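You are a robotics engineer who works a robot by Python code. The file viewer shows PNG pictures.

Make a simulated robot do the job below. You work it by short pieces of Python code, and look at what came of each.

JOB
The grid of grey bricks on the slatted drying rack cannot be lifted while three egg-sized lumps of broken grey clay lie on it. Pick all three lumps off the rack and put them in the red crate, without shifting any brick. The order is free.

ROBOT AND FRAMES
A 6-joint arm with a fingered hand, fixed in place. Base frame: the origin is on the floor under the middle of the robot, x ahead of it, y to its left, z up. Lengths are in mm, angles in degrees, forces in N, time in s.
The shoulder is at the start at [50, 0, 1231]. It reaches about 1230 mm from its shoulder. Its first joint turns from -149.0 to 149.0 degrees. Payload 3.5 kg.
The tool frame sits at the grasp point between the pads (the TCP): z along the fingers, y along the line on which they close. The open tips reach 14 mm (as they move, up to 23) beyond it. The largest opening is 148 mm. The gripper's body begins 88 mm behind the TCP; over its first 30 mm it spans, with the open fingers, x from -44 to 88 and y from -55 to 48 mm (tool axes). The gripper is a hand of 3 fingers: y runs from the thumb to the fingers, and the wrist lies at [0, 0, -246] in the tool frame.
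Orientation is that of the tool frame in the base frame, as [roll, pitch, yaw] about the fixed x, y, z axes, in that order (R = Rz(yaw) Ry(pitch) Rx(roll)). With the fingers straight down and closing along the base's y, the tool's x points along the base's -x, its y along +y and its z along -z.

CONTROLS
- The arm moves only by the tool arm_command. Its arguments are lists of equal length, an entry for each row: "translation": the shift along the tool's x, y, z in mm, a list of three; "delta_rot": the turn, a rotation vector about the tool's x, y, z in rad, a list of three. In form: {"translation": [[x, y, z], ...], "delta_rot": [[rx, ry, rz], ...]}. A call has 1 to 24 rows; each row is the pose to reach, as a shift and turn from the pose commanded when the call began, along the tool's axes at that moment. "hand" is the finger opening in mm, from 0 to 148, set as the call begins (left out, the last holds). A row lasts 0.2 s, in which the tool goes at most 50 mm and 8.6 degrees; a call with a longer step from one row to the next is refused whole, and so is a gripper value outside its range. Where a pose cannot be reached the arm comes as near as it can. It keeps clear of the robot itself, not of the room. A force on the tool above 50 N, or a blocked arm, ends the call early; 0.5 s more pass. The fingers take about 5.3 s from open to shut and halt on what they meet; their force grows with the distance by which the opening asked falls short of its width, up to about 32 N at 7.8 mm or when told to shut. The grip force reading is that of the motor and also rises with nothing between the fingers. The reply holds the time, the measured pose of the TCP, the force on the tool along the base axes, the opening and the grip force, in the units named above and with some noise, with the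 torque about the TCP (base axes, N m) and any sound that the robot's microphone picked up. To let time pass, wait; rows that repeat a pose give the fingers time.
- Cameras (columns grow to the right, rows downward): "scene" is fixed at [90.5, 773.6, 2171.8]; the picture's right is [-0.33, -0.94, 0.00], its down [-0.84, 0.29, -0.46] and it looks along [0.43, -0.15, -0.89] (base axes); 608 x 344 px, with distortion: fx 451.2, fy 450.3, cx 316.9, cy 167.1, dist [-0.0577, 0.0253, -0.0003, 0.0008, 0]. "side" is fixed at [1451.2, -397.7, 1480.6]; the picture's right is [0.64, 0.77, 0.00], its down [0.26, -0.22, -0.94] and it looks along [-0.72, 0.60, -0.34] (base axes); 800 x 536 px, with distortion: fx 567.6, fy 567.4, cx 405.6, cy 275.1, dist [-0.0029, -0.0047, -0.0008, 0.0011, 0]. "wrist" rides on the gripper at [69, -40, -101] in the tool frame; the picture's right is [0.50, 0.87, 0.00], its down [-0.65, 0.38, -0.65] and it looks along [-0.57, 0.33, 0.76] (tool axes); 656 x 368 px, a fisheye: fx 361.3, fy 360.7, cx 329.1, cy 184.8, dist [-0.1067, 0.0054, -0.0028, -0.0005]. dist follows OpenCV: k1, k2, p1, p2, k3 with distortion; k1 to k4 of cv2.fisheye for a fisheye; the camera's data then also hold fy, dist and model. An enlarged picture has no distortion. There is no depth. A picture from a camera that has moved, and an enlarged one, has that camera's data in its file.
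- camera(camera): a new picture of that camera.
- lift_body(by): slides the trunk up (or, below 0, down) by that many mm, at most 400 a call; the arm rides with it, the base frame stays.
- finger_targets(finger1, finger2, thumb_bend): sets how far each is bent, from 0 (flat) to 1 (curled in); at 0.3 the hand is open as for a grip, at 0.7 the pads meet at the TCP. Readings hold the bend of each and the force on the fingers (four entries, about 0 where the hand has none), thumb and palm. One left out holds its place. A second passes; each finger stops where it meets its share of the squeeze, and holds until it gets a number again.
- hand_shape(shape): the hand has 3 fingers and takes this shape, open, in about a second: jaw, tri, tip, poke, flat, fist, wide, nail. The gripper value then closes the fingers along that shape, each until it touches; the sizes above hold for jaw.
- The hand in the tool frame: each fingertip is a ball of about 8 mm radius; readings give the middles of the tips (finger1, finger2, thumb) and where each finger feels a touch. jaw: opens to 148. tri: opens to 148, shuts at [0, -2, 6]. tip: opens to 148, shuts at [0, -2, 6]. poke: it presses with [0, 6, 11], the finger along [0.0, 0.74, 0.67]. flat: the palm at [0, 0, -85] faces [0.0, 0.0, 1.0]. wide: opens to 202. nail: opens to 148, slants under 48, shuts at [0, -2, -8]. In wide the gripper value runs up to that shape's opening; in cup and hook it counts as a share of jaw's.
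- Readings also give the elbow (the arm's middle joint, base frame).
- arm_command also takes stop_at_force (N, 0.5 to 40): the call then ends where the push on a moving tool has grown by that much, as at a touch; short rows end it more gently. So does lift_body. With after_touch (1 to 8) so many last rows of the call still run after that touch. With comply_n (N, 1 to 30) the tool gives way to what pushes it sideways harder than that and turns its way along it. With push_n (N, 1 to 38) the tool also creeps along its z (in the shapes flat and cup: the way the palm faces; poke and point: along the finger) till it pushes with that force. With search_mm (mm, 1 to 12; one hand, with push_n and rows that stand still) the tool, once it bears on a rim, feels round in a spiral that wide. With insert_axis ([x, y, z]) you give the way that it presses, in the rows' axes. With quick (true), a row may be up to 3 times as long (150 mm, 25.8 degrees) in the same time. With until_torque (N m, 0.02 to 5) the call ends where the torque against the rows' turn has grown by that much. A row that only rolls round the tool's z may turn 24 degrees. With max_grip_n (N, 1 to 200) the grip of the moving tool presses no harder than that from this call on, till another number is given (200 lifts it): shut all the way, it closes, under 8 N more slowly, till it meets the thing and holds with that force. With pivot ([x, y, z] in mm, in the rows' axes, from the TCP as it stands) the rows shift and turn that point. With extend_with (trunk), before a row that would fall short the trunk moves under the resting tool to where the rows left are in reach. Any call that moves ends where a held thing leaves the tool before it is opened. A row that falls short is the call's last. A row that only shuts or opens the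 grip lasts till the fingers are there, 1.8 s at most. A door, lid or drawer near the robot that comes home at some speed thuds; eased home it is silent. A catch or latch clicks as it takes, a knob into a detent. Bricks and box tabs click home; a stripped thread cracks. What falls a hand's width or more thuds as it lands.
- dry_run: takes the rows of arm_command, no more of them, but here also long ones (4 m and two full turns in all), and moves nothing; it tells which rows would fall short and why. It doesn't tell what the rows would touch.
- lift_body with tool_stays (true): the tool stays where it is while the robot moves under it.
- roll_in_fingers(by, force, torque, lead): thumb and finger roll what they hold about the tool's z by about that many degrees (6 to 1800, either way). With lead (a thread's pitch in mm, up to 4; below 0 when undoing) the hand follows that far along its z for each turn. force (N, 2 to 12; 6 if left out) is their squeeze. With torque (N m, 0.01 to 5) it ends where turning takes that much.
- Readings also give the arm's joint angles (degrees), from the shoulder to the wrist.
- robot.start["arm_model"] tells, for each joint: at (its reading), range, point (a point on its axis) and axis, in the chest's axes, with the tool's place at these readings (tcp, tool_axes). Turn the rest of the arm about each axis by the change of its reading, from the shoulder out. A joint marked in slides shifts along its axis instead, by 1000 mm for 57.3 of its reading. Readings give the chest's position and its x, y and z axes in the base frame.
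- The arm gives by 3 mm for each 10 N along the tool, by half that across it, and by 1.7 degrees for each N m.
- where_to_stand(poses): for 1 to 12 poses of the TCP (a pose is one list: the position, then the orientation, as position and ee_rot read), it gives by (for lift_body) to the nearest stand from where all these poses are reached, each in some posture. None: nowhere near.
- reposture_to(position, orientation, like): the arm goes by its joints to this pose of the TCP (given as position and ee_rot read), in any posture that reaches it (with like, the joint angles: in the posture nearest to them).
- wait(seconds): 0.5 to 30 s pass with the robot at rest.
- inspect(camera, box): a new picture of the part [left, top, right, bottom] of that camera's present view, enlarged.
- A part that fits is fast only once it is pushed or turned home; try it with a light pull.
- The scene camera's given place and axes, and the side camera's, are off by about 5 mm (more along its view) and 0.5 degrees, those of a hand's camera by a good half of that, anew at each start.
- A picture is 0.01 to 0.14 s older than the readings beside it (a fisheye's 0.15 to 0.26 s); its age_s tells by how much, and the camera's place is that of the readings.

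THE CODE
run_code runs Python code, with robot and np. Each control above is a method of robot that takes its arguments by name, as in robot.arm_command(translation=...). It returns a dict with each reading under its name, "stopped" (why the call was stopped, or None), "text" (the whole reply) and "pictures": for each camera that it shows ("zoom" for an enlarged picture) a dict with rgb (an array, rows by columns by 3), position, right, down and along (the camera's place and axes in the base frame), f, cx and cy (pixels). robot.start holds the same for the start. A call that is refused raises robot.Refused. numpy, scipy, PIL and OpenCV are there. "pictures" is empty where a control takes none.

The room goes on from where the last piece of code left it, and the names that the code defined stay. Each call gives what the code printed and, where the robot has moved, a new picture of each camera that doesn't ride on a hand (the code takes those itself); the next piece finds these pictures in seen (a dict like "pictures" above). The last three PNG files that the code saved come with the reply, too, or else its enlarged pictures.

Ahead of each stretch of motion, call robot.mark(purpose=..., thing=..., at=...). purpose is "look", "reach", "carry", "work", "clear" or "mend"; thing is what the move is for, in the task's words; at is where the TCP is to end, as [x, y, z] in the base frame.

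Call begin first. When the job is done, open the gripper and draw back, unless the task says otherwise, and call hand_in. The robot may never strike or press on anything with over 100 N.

Request:
begin()

```text
The code runs in /workdir/runs/start0.
time: 0.0
position: [853.3, -227.2, 985.5]
ee_rot: [180.0, 0.0, 180.0]
wrist_force: [1.0, 0.0, 0.1]
moment: [-0.02, -0.01, -0.05]
opening: 147.8
finger_force: 0.1
shape: jaw
bend: [0.3, 0.3, 0.3]
finger forces: [0.0, 0.1, 0.1, 0.0, 0.0, 0.0]
fingertips: [[70.7, 41.1, 5.4], [-70.6, 41.2, 6.3], [0.2, -81.6, 5.8]]
joint angles: [15.8, 0.0, 10.0, 12.5, 0.0, -90.0, -105.8]
elbow: [753.8, -201.3, 1230.0]
trunk travel left (down, up): [-746.0, 224.0]
chest position: [0.1, -0.6, 1231.5]
chest axes: [[1.0, 0.0, 0.0], [0.0, 1.0, 0.0], [0.0, 0.0, 1.0]]
at 0 s; pictures: scene, side
```

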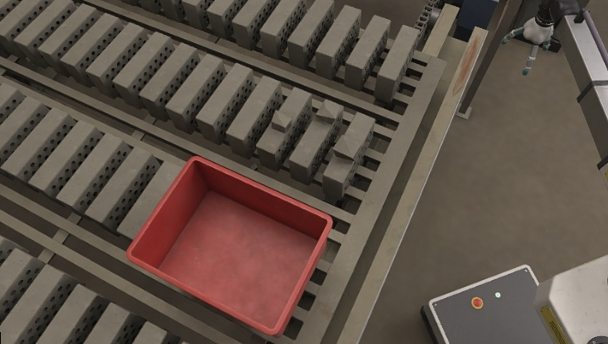

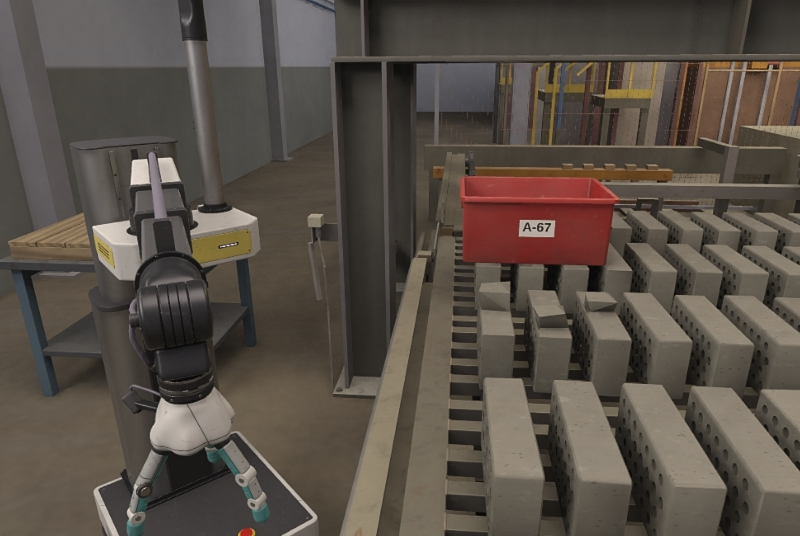

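```python
import json
from PIL import Image
s=robot.start
print(s.keys())
print(s['arm_model'])
for k,p in s['pictures'].items():
    print(k,{a:(b if a!='rgb' else b.shape) for a,b in p.items()})
z1=robot.inspect(camera='scene',box=[255,85,385,185])['pictures']['zoom']
z2=robot.inspect(camera='side',box=[460,250,640,370])['pictures']['zoom']
for z in (z1,z2): print({a:(b if a!='rgb' else b.shape) for a,b in z.items()})
Image.fromarray(z1['rgb']).save('z1.png');Image.fromarray(z2['rgb']).save('z2.png')
```

```text
dict_keys(['stopped', 'text', 'time', 'position', 'ee_rot', 'wrist_force', 'moment', 'opening', 'finger_force', 'shape', 'bend', 'finger forces', 'fingertips', 'joint angles', 'elbow', 'trunk travel left (down, up)', 'chest position', 'chest axes', 'pictures', 'arm_model'])
{'at': [15.79, 0.0, 10.05, 12.5, 0.0, -89.97, -105.8], 'range': [[-147.0, 147.0], [0.0, 0.0], [0.0, 16.0], [0.0, 16.0], [-164.0, 164.0], [-115.0, 115.0], [-172.0, 172.0]], 'point': [[50.0, 0.0, -109.9], [50.0, 0.0, 0.1], [526.6, -134.8, 0.1], [755.8, -199.7, 0.1], [755.8, -199.7, 0.1], [852.1, -226.9, 0.1], [852.1, -226.9, -64.9]], 'axis': [[0.0, 0.0, -1.0], [0.0, 0.0, 0.0], [0.9623, -0.2722, 0.0], [0.9623, -0.2722, 0.0], [0.9623, -0.2722, 0.0], [-0.2722, -0.9622, -0.0001], [0.0006, -0.0001, -1.0]], 'slides': [False, False, True, True, False, False, False], 'tcp': [852.2, -226.9, -245.6], 'tool_axes': [[-1.0, -0.0001, -0.0006], [-0.0001, 1.0, -0.0001], [0.0006, -0.0001, -1.0]]}
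scene {'position': array([  90.5,  773.6, 2171.8]), 'right': array([-0.3271, -0.945 ,  0.    ]), 'down': array([-0.8412,  0.2911, -0.4558]), 'along': array([ 0.4307, -0.1491, -0.8901]), 'f': 451.2, 'cx': 316.9, 'cy': 167.1, 'fy': 450.3, 'dist': array([-0.0577,  0.0253, -0.0003,  0.0008,  0.    ]), 'model': 'radial', 'age_s': 0.085, 'rgb': (344, 608, 3)}
wrist {'position': array([ 783.2, -265. , 1087. ]), 'right': array([-4.989e-01,  8.667e-01,  3.000e-04]), 'down': array([0.6559, 0.3773, 0.6538]), 'along': array([ 0.5665,  0.3264, -0.7567]), 'f': 361.3, 'cx': 329.1, 'cy': 184.8, 'fy': 360.7, 'dist': array([-0.1067,  0.0054, -0.0028, -0.0005]), 'model': 'fisheye', 'age_s': 0.189, 'rgb': (368, 656, 3)}
side {'position': array([1451.2, -397.7, 1480.6]), 'right': array([0.6426, 0.7662, 0.    ]), 'down': array([ 0.2608, -0.2187, -0.9403]), 'along': array([-0.7205,  0.6042, -0.3403]), 'f': 567.6, 'cx': 405.6, 'cy': 275.1, 'fy': 567.4, 'dist': array([-0.0029, -0.0047, -0.0008,  0.0011,  0.    ]), 'model': 'radial', 'age_s': 0.072, 'rgb': (536, 800, 3)}
{'position': array([  90.5,  773.6, 2171.8]), 'right': array([-0.3271, -0.945 ,  0.    ]), 'down': array([-0.8412,  0.2911, -0.4558]), 'along': array([ 0.4307, -0.1491, -0.8901]), 'f': 1552.6, 'cx': 293.3, 'cy': 283.7, 'age_s': 0.085, 'rgb': (346, 608, 3)}
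{'position': array([1451.2, -397.7, 1480.6]), 'right': array([0.6426, 0.7662, 0.    ]), 'down': array([ 0.2608, -0.2187, -0.9403]), 'along': array([-0.7205,  0.6042, -0.3403]), 'f': 2524.6, 'cx': -242.0, 'cy': 113.2, 'age_s': 0.072, 'rgb': (538, 800, 3)}
at 0 s; pictures: z1.png, z2.png
```

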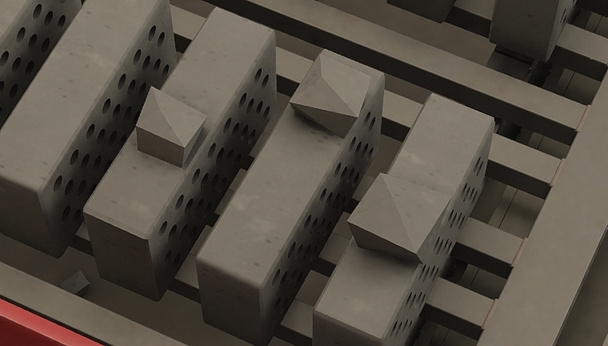

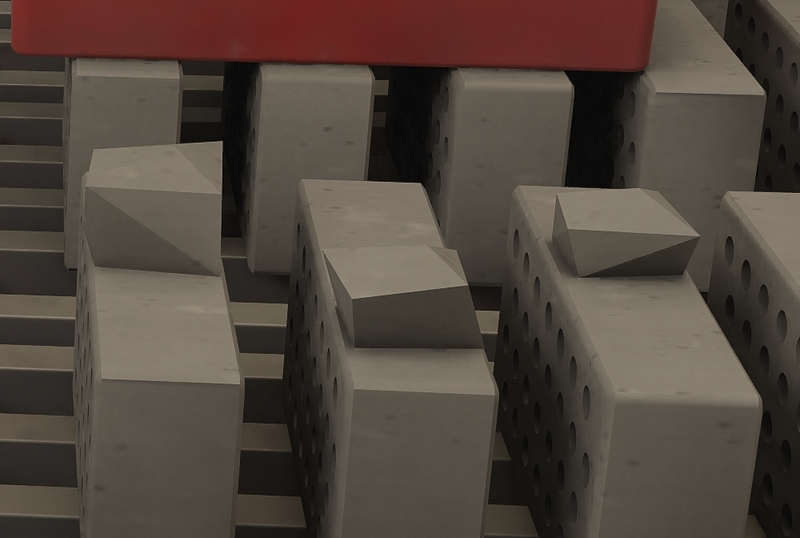

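```python
import cv2
Z={}
def zoom(name,cam,box,scale=2):
    z=robot.inspect(camera=cam,box=box)['pictures']['zoom']
    Z[name]=z
    return z
def enh(rgb,scale=2,gamma=0.8):
    im=rgb.astype(np.float32)
    lo,hi=np.percentile(im,0.5),np.percentile(im,99.8)
    im=np.clip((im-lo)/(hi-lo),0,1)**gamma*255
    im=cv2.resize(im.astype(np.uint8),None,fx=scale,fy=scale,interpolation=cv2.INTER_CUBIC)
    return im
def save(name,z,scale=2):
    Image.fromarray(enh(z['rgb'],scale)).save(name+'.png')
z=zoom('sc1','scene',[265,95,371,165]); save('sc1',z)
z=zoom('sd1','side',[470,265,600,352]); save('sd1',z,1.5)
Image.fromarray(s['pictures']['wrist']['rgb']).save('w0.png')
for k,z in Z.items(): print(k,z['f'],z['cx'],z['cy'],z['rgb'].shape)
```

```text
sc1 2216.2 298.6 355.7 (346, 608, 3)
sd1 3494.9 -396.6 62.6 (538, 800, 3)
at 0 s; pictures: sc1.png, sd1.png, w0.png
```

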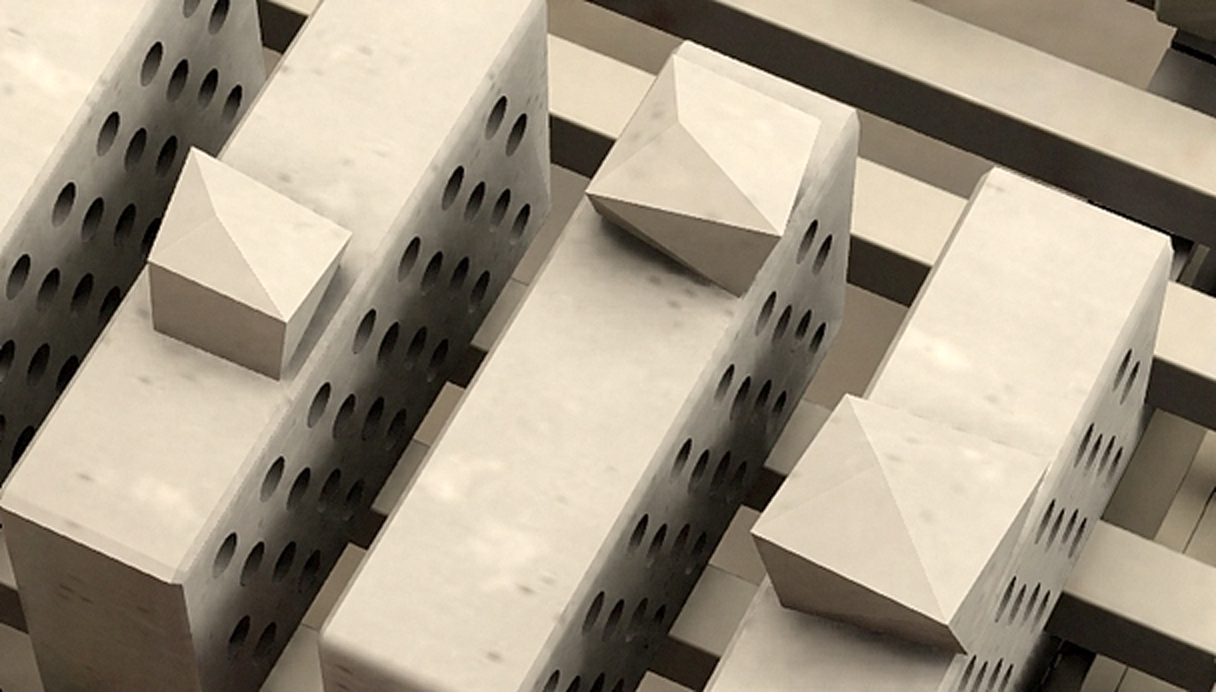

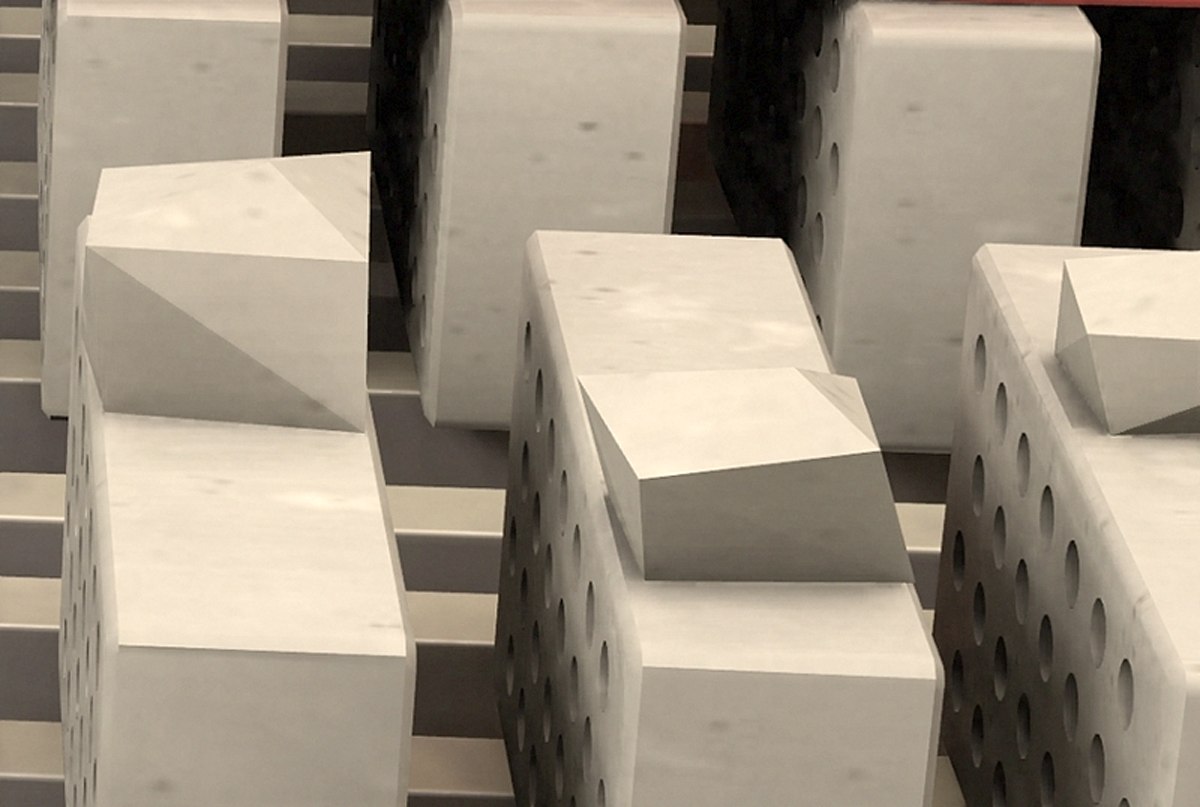

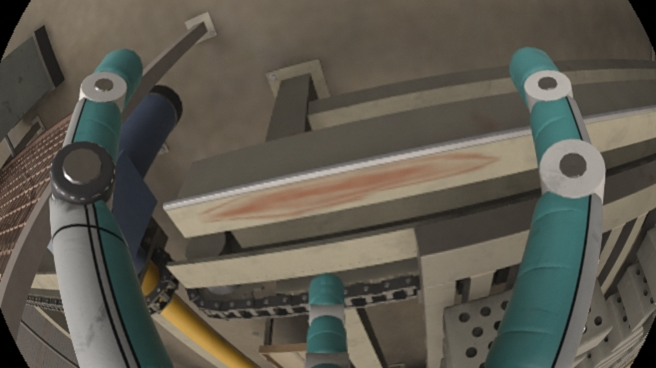

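```python
z=zoom('sd2','side',[530,265,660,352]); save('sd2',z,1.5)
z=zoom('sd3','side',[440,160,640,294]); save('sd3',z,1.5)
z=zoom('sc3','scene',[80,145,420,340]); save('sc3',z,2)
for k,z in Z.items(): print(k,z['f'],z['cx'],z['cy'],z['rgb'].shape)
```

```text
sc1 2216.2 298.6 355.7 (346, 608, 3)
sd1 3494.9 -396.6 62.6 (538, 800, 3)
sd2 3494.9 -765.5 62.6 (538, 800, 3)
sd3 2271.3 -137.5 460.9 (538, 800, 3)
sc3 781.4 423.6 38.7 (346, 608, 3)
at 0 s; pictures: sd2.png, sd3.png, sc3.png
```

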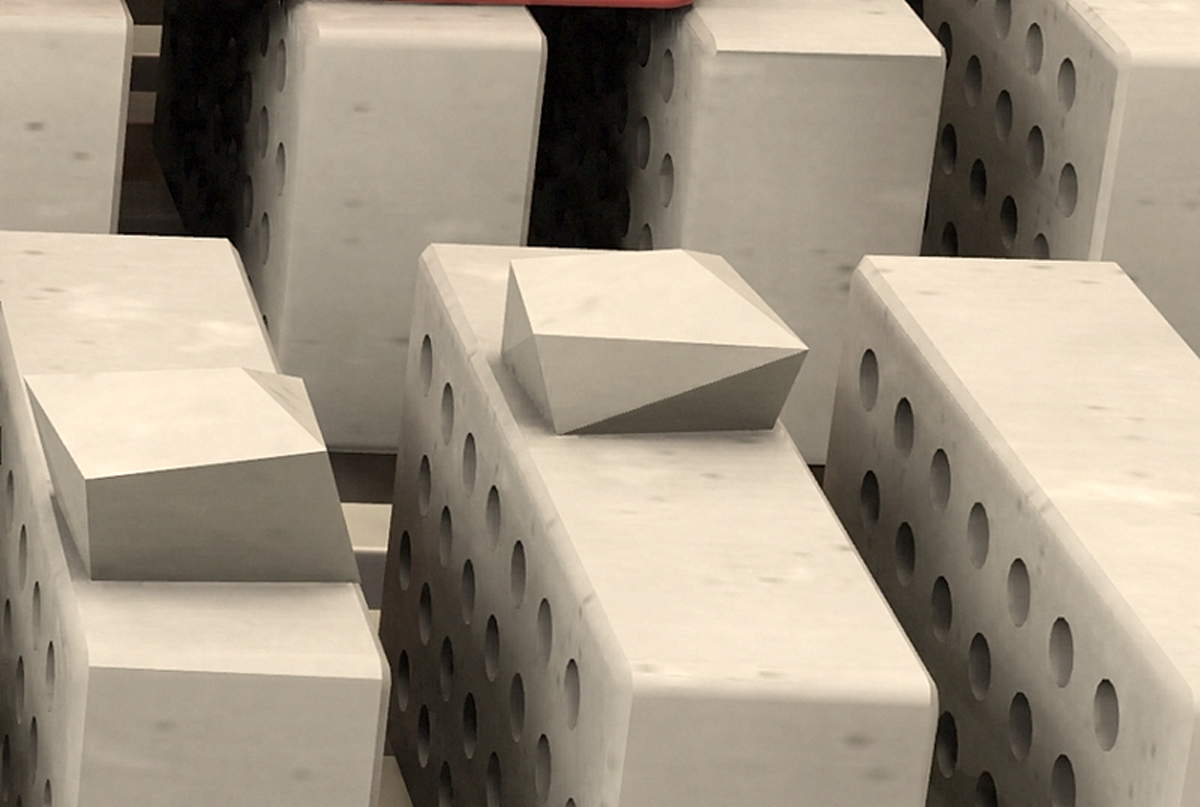

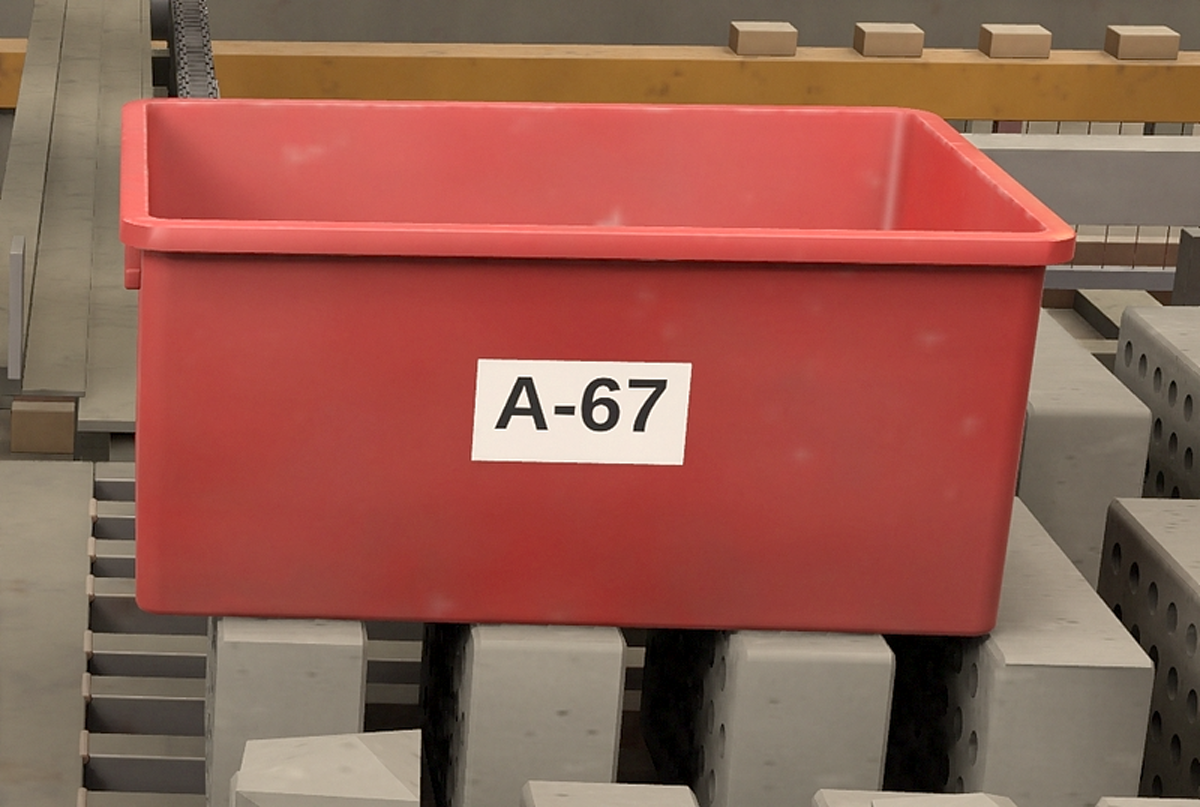

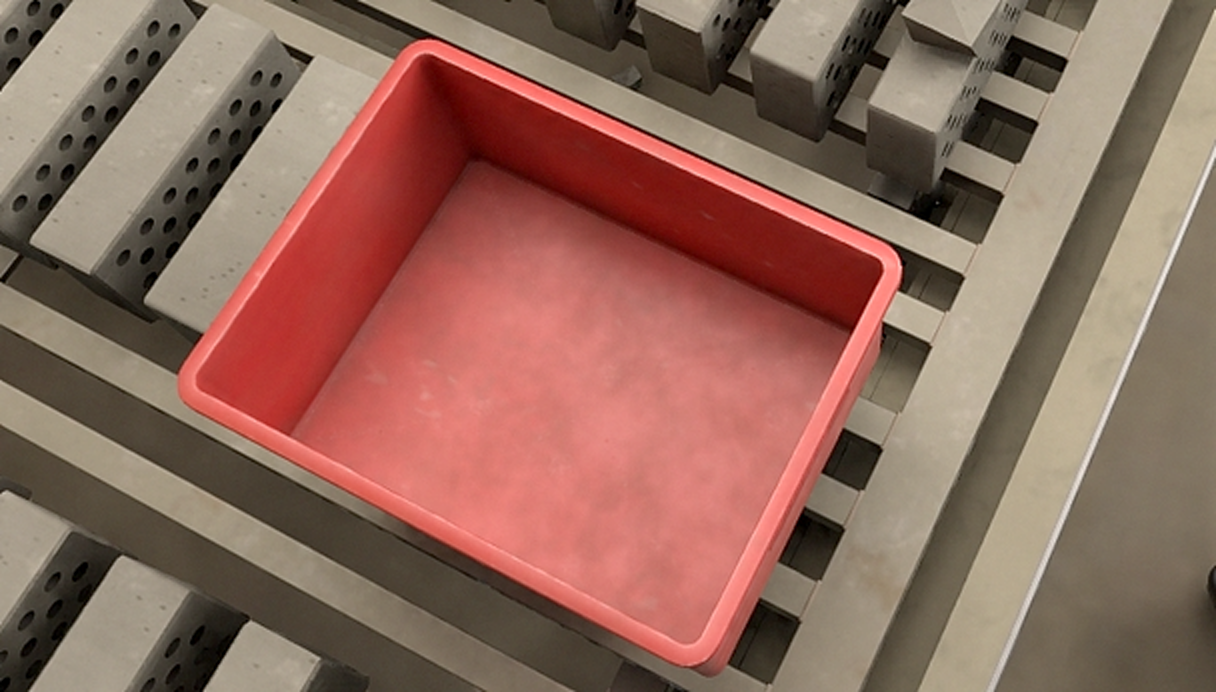

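```python
np.set_printoptions(precision=1,suppress=True)
def ray(z,uv,sc=1):
    u=(uv[0]+.5)/sc-.5; v=(uv[1]+.5)/sc-.5
    d=np.array(z['along'])+np.array(z['right'])*(u-z['cx'])/z['f']+np.array(z['down'])*(v-z['cy'])/z['f']
    return np.array(z['position'],float),d/np.linalg.norm(d)
def tri(*rs):
    A=np.zeros((3,3));b=np.zeros(3)
    for o,d in rs:
        M=np.eye(3)-np.outer(d,d);A+=M;b+=M@o
    p=np.linalg.solve(A,b)
    return p,[ (o+d*((p-o)@d))-p for o,d in rs]
def onz(r,z):
    o,d=r; return o+d*(z-o[2])/d[2]
C={
'A':('sd1',{'nr':((848,394),(366,262)),'nl':((1047,468),(86,246)),'fl':((948,625),(102,168)),'fr':((752,533),(370,151)),'ap':((878,457),(272,161))}),
'B':('sd1',{'nr':((675,55),(880,450)),'nl':((820,122),(641,479)),'fl':((781,236),(579,377)),'fr':((587,193),(856,378)),'ap':((679,122),(797,368)),'bfl':((741,293),(606,494))}),
'C':('sd2',{'nr':((192,147),(808,349)),'nl':((351,234),(534,334)),'fl':((286,323),(511,261)),'fr':((148,261),(721,255)),'ap':((216,214),(683,249)),'bfl':((279,379),(503,357))}),
'brick':('sd1',{'Anr':((994,168),(404,656)),'Anl':((1166,236),(120,645)),'Bnr':((686,41),(932,678)),'Bnl':((853,108),(643,666)),'Bfr':((324,632),(783,239)),'Cfl':((172,583),(987,243))}),
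}
P={}
for k,(sd,d) in C.items():
    P[k]={}
    for n,(a,b) in d.items():
        p,e=tri(ray(Z['sc1'],a,2),ray(Z[sd],b,1.5));P[k][n]=p
        print(k,n,p,e[0])
cr={'nr':((425,50),(1050,232)),'nl':((885,262),(150,217)),'fl':((695,645),(145,102)),'fr':((195,385),(915,110))}
P['crate']={}
for n,(a,b) in cr.items():
    p,e=tri(ray(Z['sc3'],a,2),ray(Z['sd3'],b,1.5));P['crate'][n]=p
    print('crate',n,p,e[0])
z=zoom('sdh','side',[100,370,300,536]); save('sdh',z,1.5)
z=zoom('sch','scene',[480,0,600,85]); save('sch',z,2)
z=zoom('scd','scene',[230,140,310,190]); save('scd',z,2)
```

```text
A nr [ 727.6  483.5 1032.1] [-7.7 -7.3 -2.3]
A nl [ 682.4  437.8 1034.6] [-7.6 -7.7 -1.6]
A fl [ 644.3  484.  1031.5] [-7.8 -7.8 -1.7]
A fr [ 689.6  528.6 1037.5] [-8.  -7.6 -2.5]
A ap [ 695.7  486.6 1047.2] [-7.4 -7.2 -2. ]
B nr [ 864.2  489.2 1028.6] [-7.5 -6.6 -3.4]
B nl [ 830.   453.3 1021. ] [-7.5 -6.9 -2.8]
B fl [ 791.7  480.6 1024.7] [-7.5 -7.  -2.7]
B fr [ 828.6  531.1 1022.1] [-7.8 -6.8 -3.5]
B ap [ 835.3  498.5 1035.7] [-7.6 -6.8 -3.3]
B bfl [794.  491.6 994.1] [-7.3 -6.7 -2.6]
C nr [ 888.2  640.6 1018. ] [-7.3 -5.8 -4.3]
C nl [ 841.3  603.6 1017.1] [-7.4 -6.2 -3.8]
C fl [ 815.4  632.8 1019.6] [-7.5 -6.3 -3.9]
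C fr [ 849.4  666.4 1022.5] [-7.6 -6.1 -4.4]
C ap [ 853.2  642.6 1031.3] [-7.5 -6.1 -4.2]
C bfl [813.1 637.7 993.1] [-7.7 -6.4 -3.9]
brick Anr [813.6 398.7 990.8] [-7.3 -7.  -2.1]
brick Anl [771.  357.1 991.1] [-7.2 -7.3 -1.5]
brick Bnr [892.8 474.1 990.9] [-7.  -6.1 -3.1]
brick Bnl [850.  432.6 991.1] [-7.1 -6.6 -2.6]
brick Bfr [723.5 652.  992.9] [-8.1 -7.1 -3.5]
brick Cfl [756.5 690.6 991.4] [-8.6 -7.3 -4.2]
crate nr [ 707.5  895.  1172.3] [-8.2 -6.  -5.7]
crate nl [ 440.2  635.5 1174.5] [-7.1 -7.2 -1.4]
crate fl [ 247.1  827.7 1175.3] [-7.7 -7.9 -1.5]
crate fr [ 513.4 1092.  1172.8] [-10.2  -7.7  -6.6]
at 0 s; pictures: sdh.png, sch.png, scd.png
```

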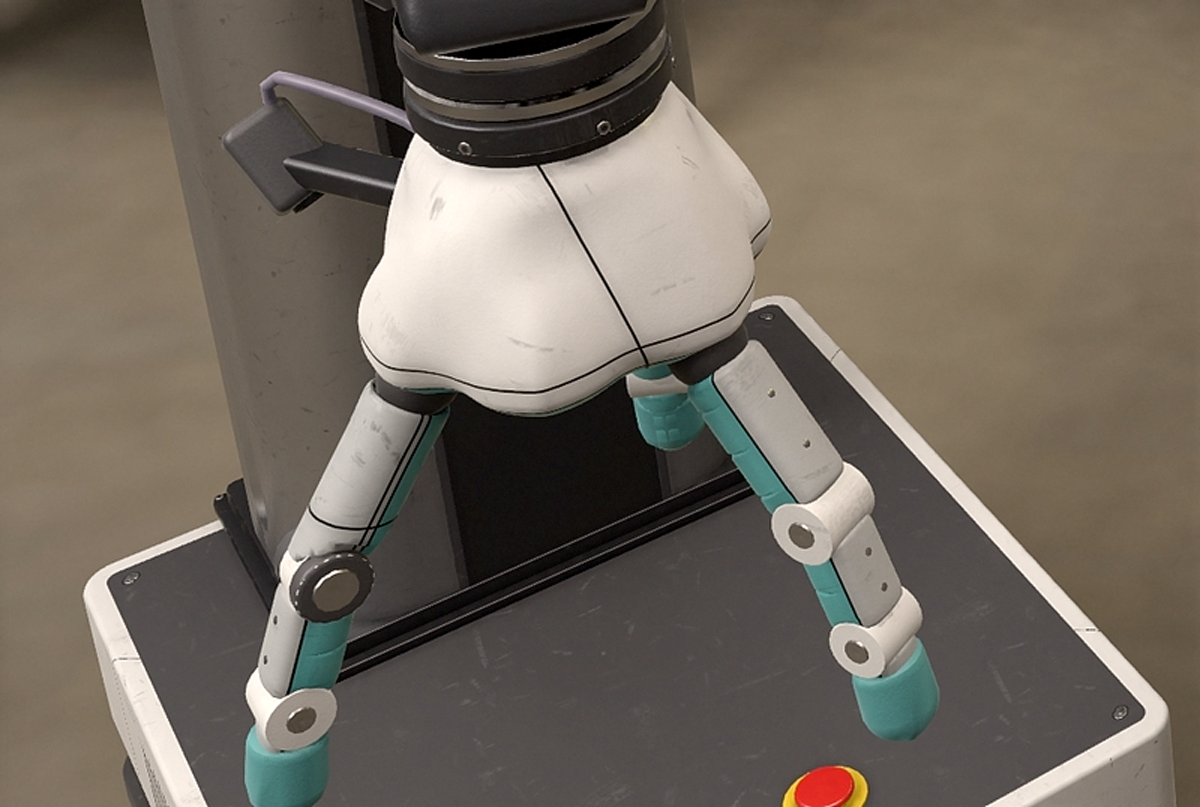

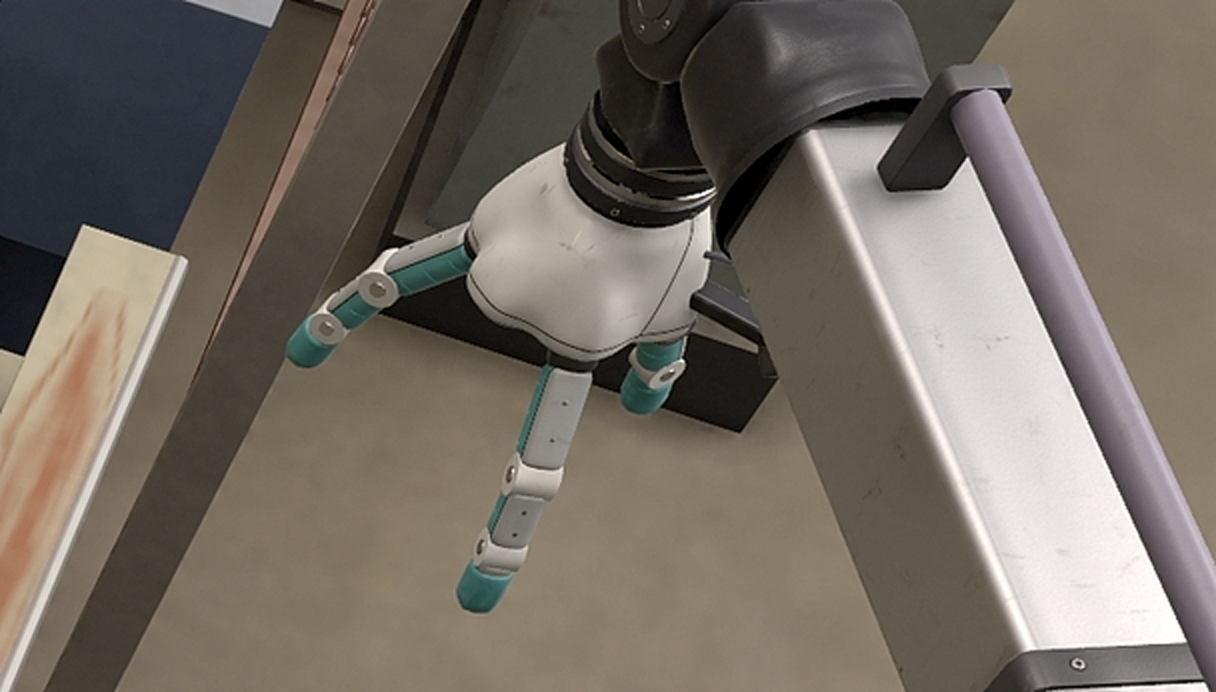

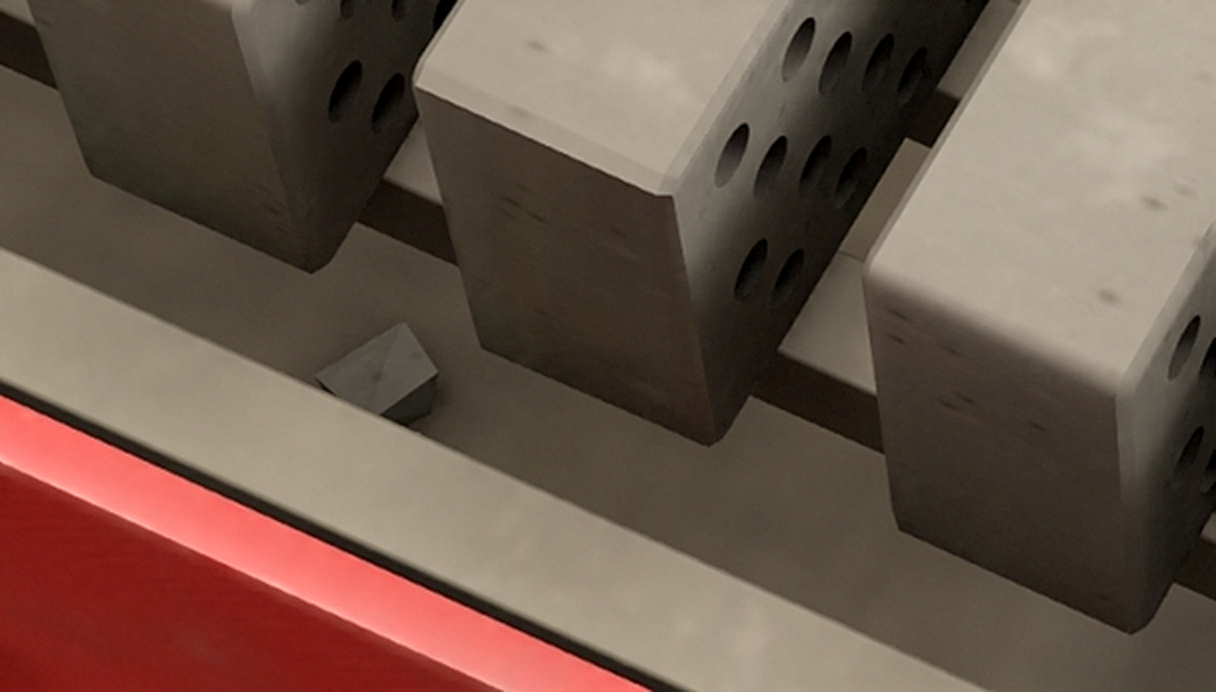

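```python
from scipy.spatial.transform import Rotation as Rot
def Rof(e): return Rot.from_euler('xyz',e,degrees=True).as_matrix()
def proj(z,p,sc=1):
    q=np.array(p)-np.array(z['position'])
    x,y,w=q@z['right'],q@z['down'],q@z['along']
    return np.array([(z['cx']+z['f']*x/w+.5)*sc-.5,(z['cy']+z['f']*y/w+.5)*sc-.5])
R0=Rof(s['ee_rot']);p0=np.array(s['position'])
tips0=[p0+R0@np.array(t) for t in s['fingertips']]
for t in tips0: print(t,proj(Z['sch'],t,2),proj(Z['sdh'],t,1.5))
for nm,sc in (('sch',2),('sdh',1.5)):
    im=enh(Z[nm]['rgb'],sc).copy()
    for t in tips0:
        u=proj(Z[nm],t,sc); r=8*Z[nm]['f']*sc/((t-Z[nm]['position'])@Z[nm]['along'])
        cv2.circle(im,tuple(int(x) for x in u),int(r),(255,0,0),1)
    for h in (0,88,136,181,246):
        u=proj(Z[nm],p0+[0,0,h],sc); cv2.circle(im,tuple(int(x) for x in u),3,(255,0,0),-1)
    Image.fromarray(im).save(nm+'.png')
print(robot.dry_run(translation=[[0,0,-200]],delta_rot=[[0,0,0]])['text'])
print(robot.dry_run(translation=[[0,0,-30]],delta_rot=[[0,0,0]])['text'])
print(robot.dry_run(translation=[[0,0,-260]],delta_rot=[[0,0,0]])['text'])
```

```text
[ 782.6 -186.1  980.1] [431.7 591.9] [657.2 418.8]
[ 923.9 -186.   979.2] [264.2 354.2] [883.2 701.7]
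[ 853.1 -308.8  979.7] [592.5 399.8] [275.2 776.1]
would fall short: row 1 (row 1: the arm can't take that pose from this posture; short by 200.0 mm and 0.0 degrees; the last pose is in reach with the trunk moved by 200.0 mm; with extend_with the robot looks for a place from which the rows are in reach)
fingertips at the last pose, as now bent (base frame): [[781.0, -186.0, 1179.0], [923.0, -186.0, 1179.0], [852.0, -309.0, 1179.0]]
would fall short: row 1 (row 1: the arm can't take that pose from this posture; short by 30.0 mm and 0.0 degrees; no clear posture reaches the last pose from here; with extend_with the robot looks for a place from which the rows are in reach)
fingertips at the last pose, as now bent (base frame): [[781.0, -186.0, 1009.0], [923.0, -186.0, 1009.0], [852.0, -309.0, 1009.0]]
would fall short: row 1 (row 1: the arm can't take that pose from this posture; short by 260.0 mm and 0.0 degrees; no clear posture reaches the last pose from here; with extend_with the robot looks for a place from which the rows are in reach)
fingertips at the last pose, as now bent (base frame): [[781.0, -186.0, 1239.0], [923.0, -186.0, 1239.0], [852.0, -309.0, 1239.0]]
at 0 s; pictures: scene, side, sch.png, sdh.png
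```

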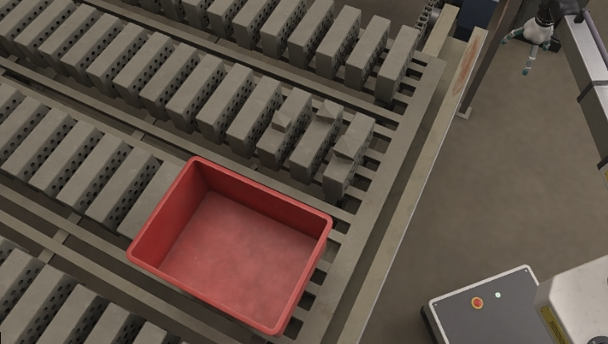

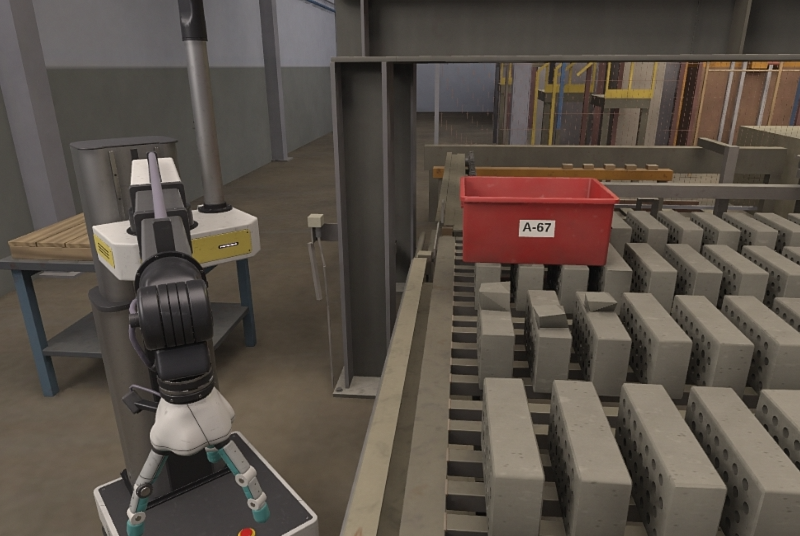

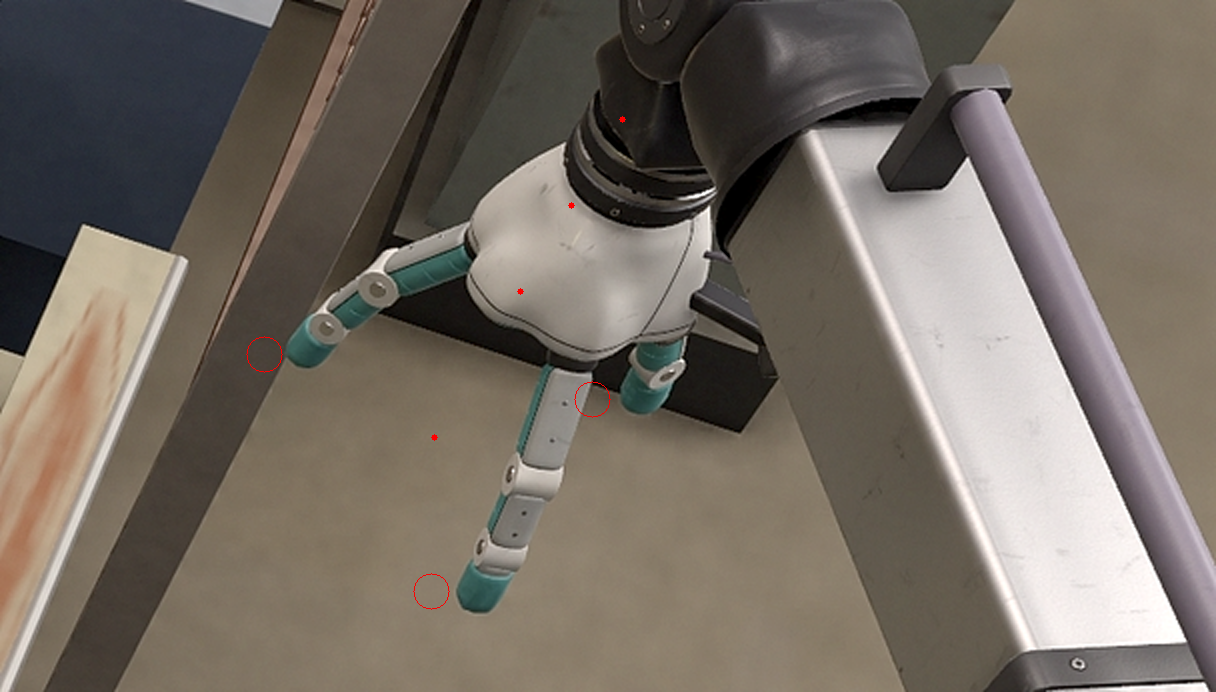

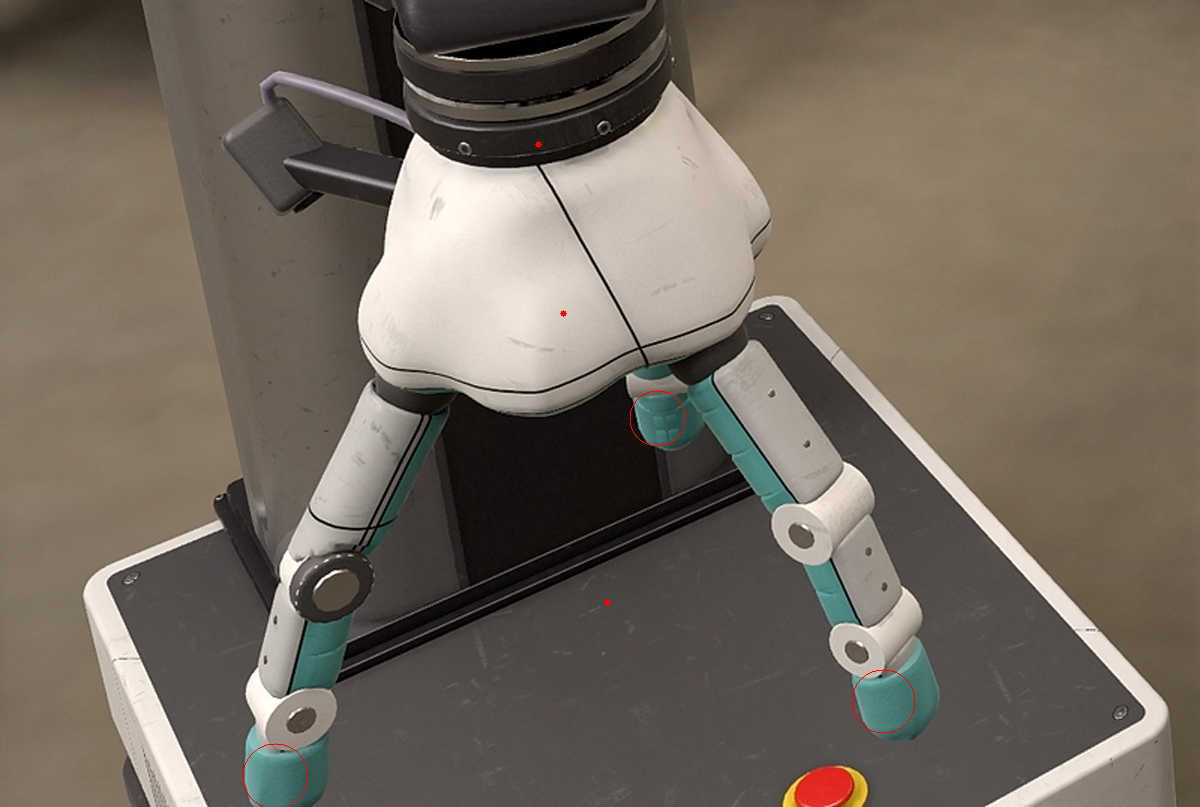

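```python
from scipy.optimize import least_squares
def camof(n): return 'scene' if n.startswith('sc') else ('side' if n.startswith('sd') else 'wrist')
def corr(z,x):
    R=Rot.from_rotvec(np.radians(x[3:6])).as_matrix()
    zz=dict(z); zz['position']=np.array(z['position'])+x[:3]
    for a in ('right','down','along'): zz[a]=R@np.array(z[a])
    return zz
known=[('sch',2,(480,591),tips0[0]),('sch',2,(306,347),tips0[1]),('sch',2,(643,394),tips0[2]),
       ('sdh',1.5,(668,420),tips0[0]),('sdh',1.5,(897,704),tips0[1]),('sdh',1.5,(286,778),tips0[2])]
obs={}
for k,(sd,d) in C.items():
    for n,(a,b) in d.items(): obs[(k,n)]=[('sc1',2,a),(sd,1.5,b)]
for n,(a,b) in cr.items(): obs[('crate',n)]=[('sc3',2,a),('sd3',1.5,b)]
def cz(n,x): return corr(Z[n],x[:6] if camof(n)=='scene' else x[6:12])
def res(x):
    r=list(x[:3]/4)+list(x[3:6]/.4)+list(x[6:9]/4)+list(x[9:12]/.4)
    for n,sc,uv,p in known:
        o,d=ray(cz(n,x),uv,sc); r+=list((o+d*((p-o)@d)-p)/1.5)
    PP={}
    for k,l in obs.items():
        p,e=tri(*[ray(cz(n,x),uv,sc) for n,sc,uv in l]);PP[k]=p
        r+=list(e[0]/(1.5 if k[0]=='crate' else .4))
    zs=np.array([p[2] for k,p in PP.items() if k[0]=='brick']); r+=list((zs-zs.mean())/1.0)
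    zs=np.array([p[2] for k,p in PP.items() if k[0]=='crate']); r+=list((zs-zs.mean())/1.0)
    res.P=PP
    return np.array(r)
sol=least_squares(res,np.zeros(12));X=sol.x;res(X)
print(np.round(X,2).tolist(),sol.cost)
for k,p in res.P.items(): print(k,p)
for rows in ([[0,0,-2]],[[0,0,-5],[0,0,-10],[0,0,-15]]):
    print(robot.dry_run(translation=rows,delta_rot=[[0,0,0]]*len(rows))['text'])
```

```text
[4.91, 2.38, -1.03, 0.46, -0.09, 0.14, -1.37, 5.04, 2.94, -0.34, -0.13, 0.44] 15.173039824534024
('A', 'nr') [ 726.3  489.7 1029.4]
('A', 'nl') [ 681.7  443.5 1031.6]
('A', 'fl') [ 643.6  489.4 1028.3]
('A', 'fr') [ 688.2  534.5 1034.7]
('A', 'ap') [ 694.6  492.5 1044.4]
('B', 'nr') [ 862.   497.  1026.5]
('B', 'nl') [ 828.3  460.7 1018.6]
('B', 'fl') [ 790.1  487.6 1022.3]
('B', 'fr') [ 826.5  538.5 1019.9]
('B', 'ap') [ 833.3  506.  1033.5]
('B', 'bfl') [792.4 498.7 991.5]
('C', 'nr') [ 885.3  648.6 1016.2]
('C', 'nl') [ 838.7  611.1 1015. ]
('C', 'fl') [ 812.9  640.  1017.5]
('C', 'fr') [ 846.5  674.  1020.6]
('C', 'ap') [ 850.3  650.2 1029.4]
('C', 'bfl') [810.6 645.  990.8]
('brick', 'Anr') [812.4 405.9 988.1]
('brick', 'Anl') [770.3 363.8 988.1]
('brick', 'Bnr') [890.8 482.2 988.6]
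('brick', 'Bnl') [848.4 440.3 988.6]
('brick', 'Bfr') [721.4 658.4 990.3]
('brick', 'Cfl') [754.1 697.4 989. ]
('crate', 'nr') [ 703.7  900.7 1170.9]
('crate', 'nl') [ 439.5  638.7 1170.7]
('crate', 'fl') [ 245.5  830.1 1170. ]
('crate', 'fr') [ 509.5 1096.3 1170.3]
every row is in reach
fingertips at the last pose, as now bent (base frame): [[781.0, -186.0, 981.0], [923.0, -186.0, 981.0], [852.0, -309.0, 981.0]]
would fall short: row 1, 2, 3 (row 1: the arm can't take that pose from this posture; short by 5.0 mm and 0.0 degrees; no clear posture reaches the last pose from here; with extend_with the robot looks for a place from which the rows are in reach)
fingertips at the last pose, as now bent (base frame): [[781.0, -186.0, 994.0], [923.0, -186.0, 994.0], [852.0, -309.0, 994.0]]
at 0 s; pictures: scene, side
```

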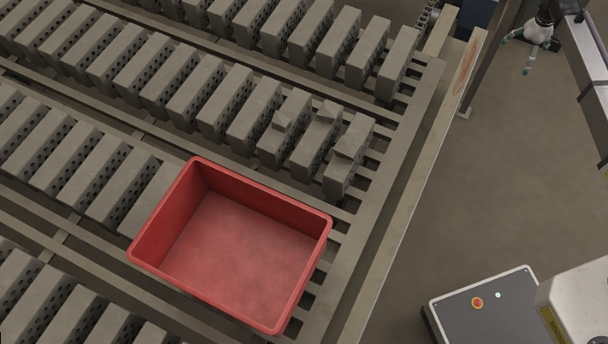

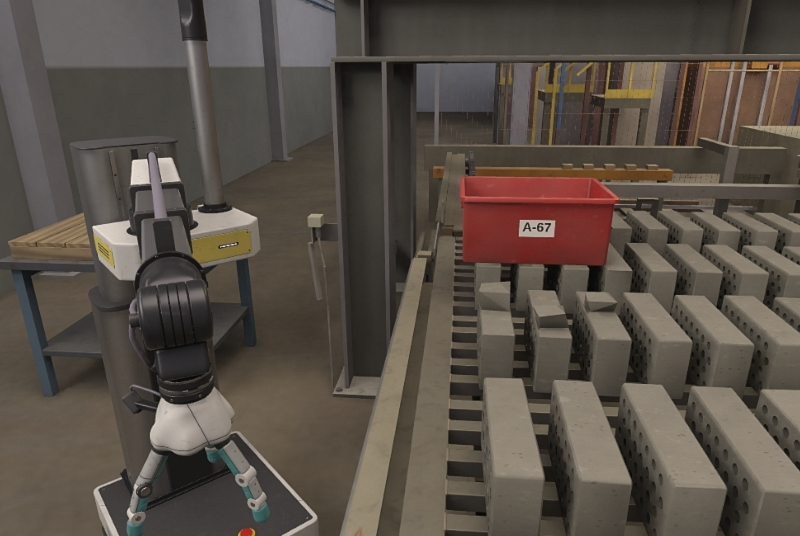

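```python
U=np.array([1,-1,0])/2**.5;V=np.array([1,1,0])/2**.5
def uv(p): return np.array([p@U,p@V,p[2]])
zb=990
L={k:{n:p for (kk,n),p in res.P.items() if kk==k} for k in 'ABC'}
bot={'A':{'bnl':('sd1',1.5,(105,411)),'bnr':('sd1',1.5,(364,432)),'bfr':('sc1',2,(781,606)),'bfl':('sc1',2,(966,653))},
'B':{'bnl':('sd1',1.5,(645,579)),'bnr':('sd1',1.5,(914,582)),'bfr':('sc1',2,(600,213))},
'C':{'bnl':('sd2',1.5,(558,434)),'bnr':('sd2',1.5,(773,429)),'bfr':('sc1',2,(154,331))}}
for k in bot:
    for n,(im,sc,a) in bot[k].items(): L[k][n]=onz(ray(cz(im,X),a,sc),zb)
    print(k)
    for n,p in L[k].items(): print('  ',n,uv(p))
for (k,n),p in res.P.items():
    if k in('brick','crate'): print(k,n,uv(p))
z=zoom('scA','scene',[322,125,372,168]); save('scA',z,2)
z=zoom('scB','scene',[305,92,355,128]); save('scB',z,2)
z=zoom('sdarm','side',[80,130,280,400]); save('sdarm',z,1.5)
```

```text
A
   nr [ 167.2  859.8 1029.4]
   nl [ 168.4  795.6 1031.6]
   fl [ 109.   801.1 1028.3]
   fr [ 108.7  864.6 1034.7]
   ap [ 142.9  839.4 1044.4]
   bnl [167.7 802.  990. ]
   bnr [174.6 861.3 990. ]
   bfr [112.8 855.3 990. ]
   bfl [122.4 798.4 990. ]
B
   nr [ 258.1  961.  1026.5]
   nl [ 259.9  911.5 1018.6]
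   fl [ 213.9  903.5 1022.3]
   fr [ 203.6  965.2 1019.9]
   ap [ 231.4  947.  1033.5]
   bfl [207.7 912.9 991.5]
   bnl [248.8 916.1 990. ]
   bnr [245.2 974.  990. ]
   bfr [216.3 966.8 990. ]
C
   nr [ 167.4 1084.6 1016.2]
   nl [ 161.  1025.2 1015. ]
   fl [ 122.2 1027.3 1017.5]
   fr [ 122.  1075.2 1020.6]
   ap [ 141.5 1061.1 1029.4]
   bfl [ 117.1 1029.3  990.8]
   bnl [ 160.6 1033.1  990. ]
   bnr [ 153.3 1083.1  990. ]
   bfr [ 116.1 1073.3  990. ]
brick Anr [287.5 861.4 988.1]
brick Anl [287.5 801.9 988.1]
brick Bnr [288.9 970.8 988.6]
brick Bnl [288.6 911.2 988.6]
brick Bfr [ 44.5 975.7 990.3]
brick Cfl [  40.1 1026.3  989. ]
crate nr [-139.3 1134.5 1170.9]
crate nl [-140.8  762.4 1170.7]
crate fl [-413.3  760.6 1170. ]
crate fr [-414.9 1135.4 1170.3]
at 0 s; pictures: scA.png, scB.png, sdarm.png
```

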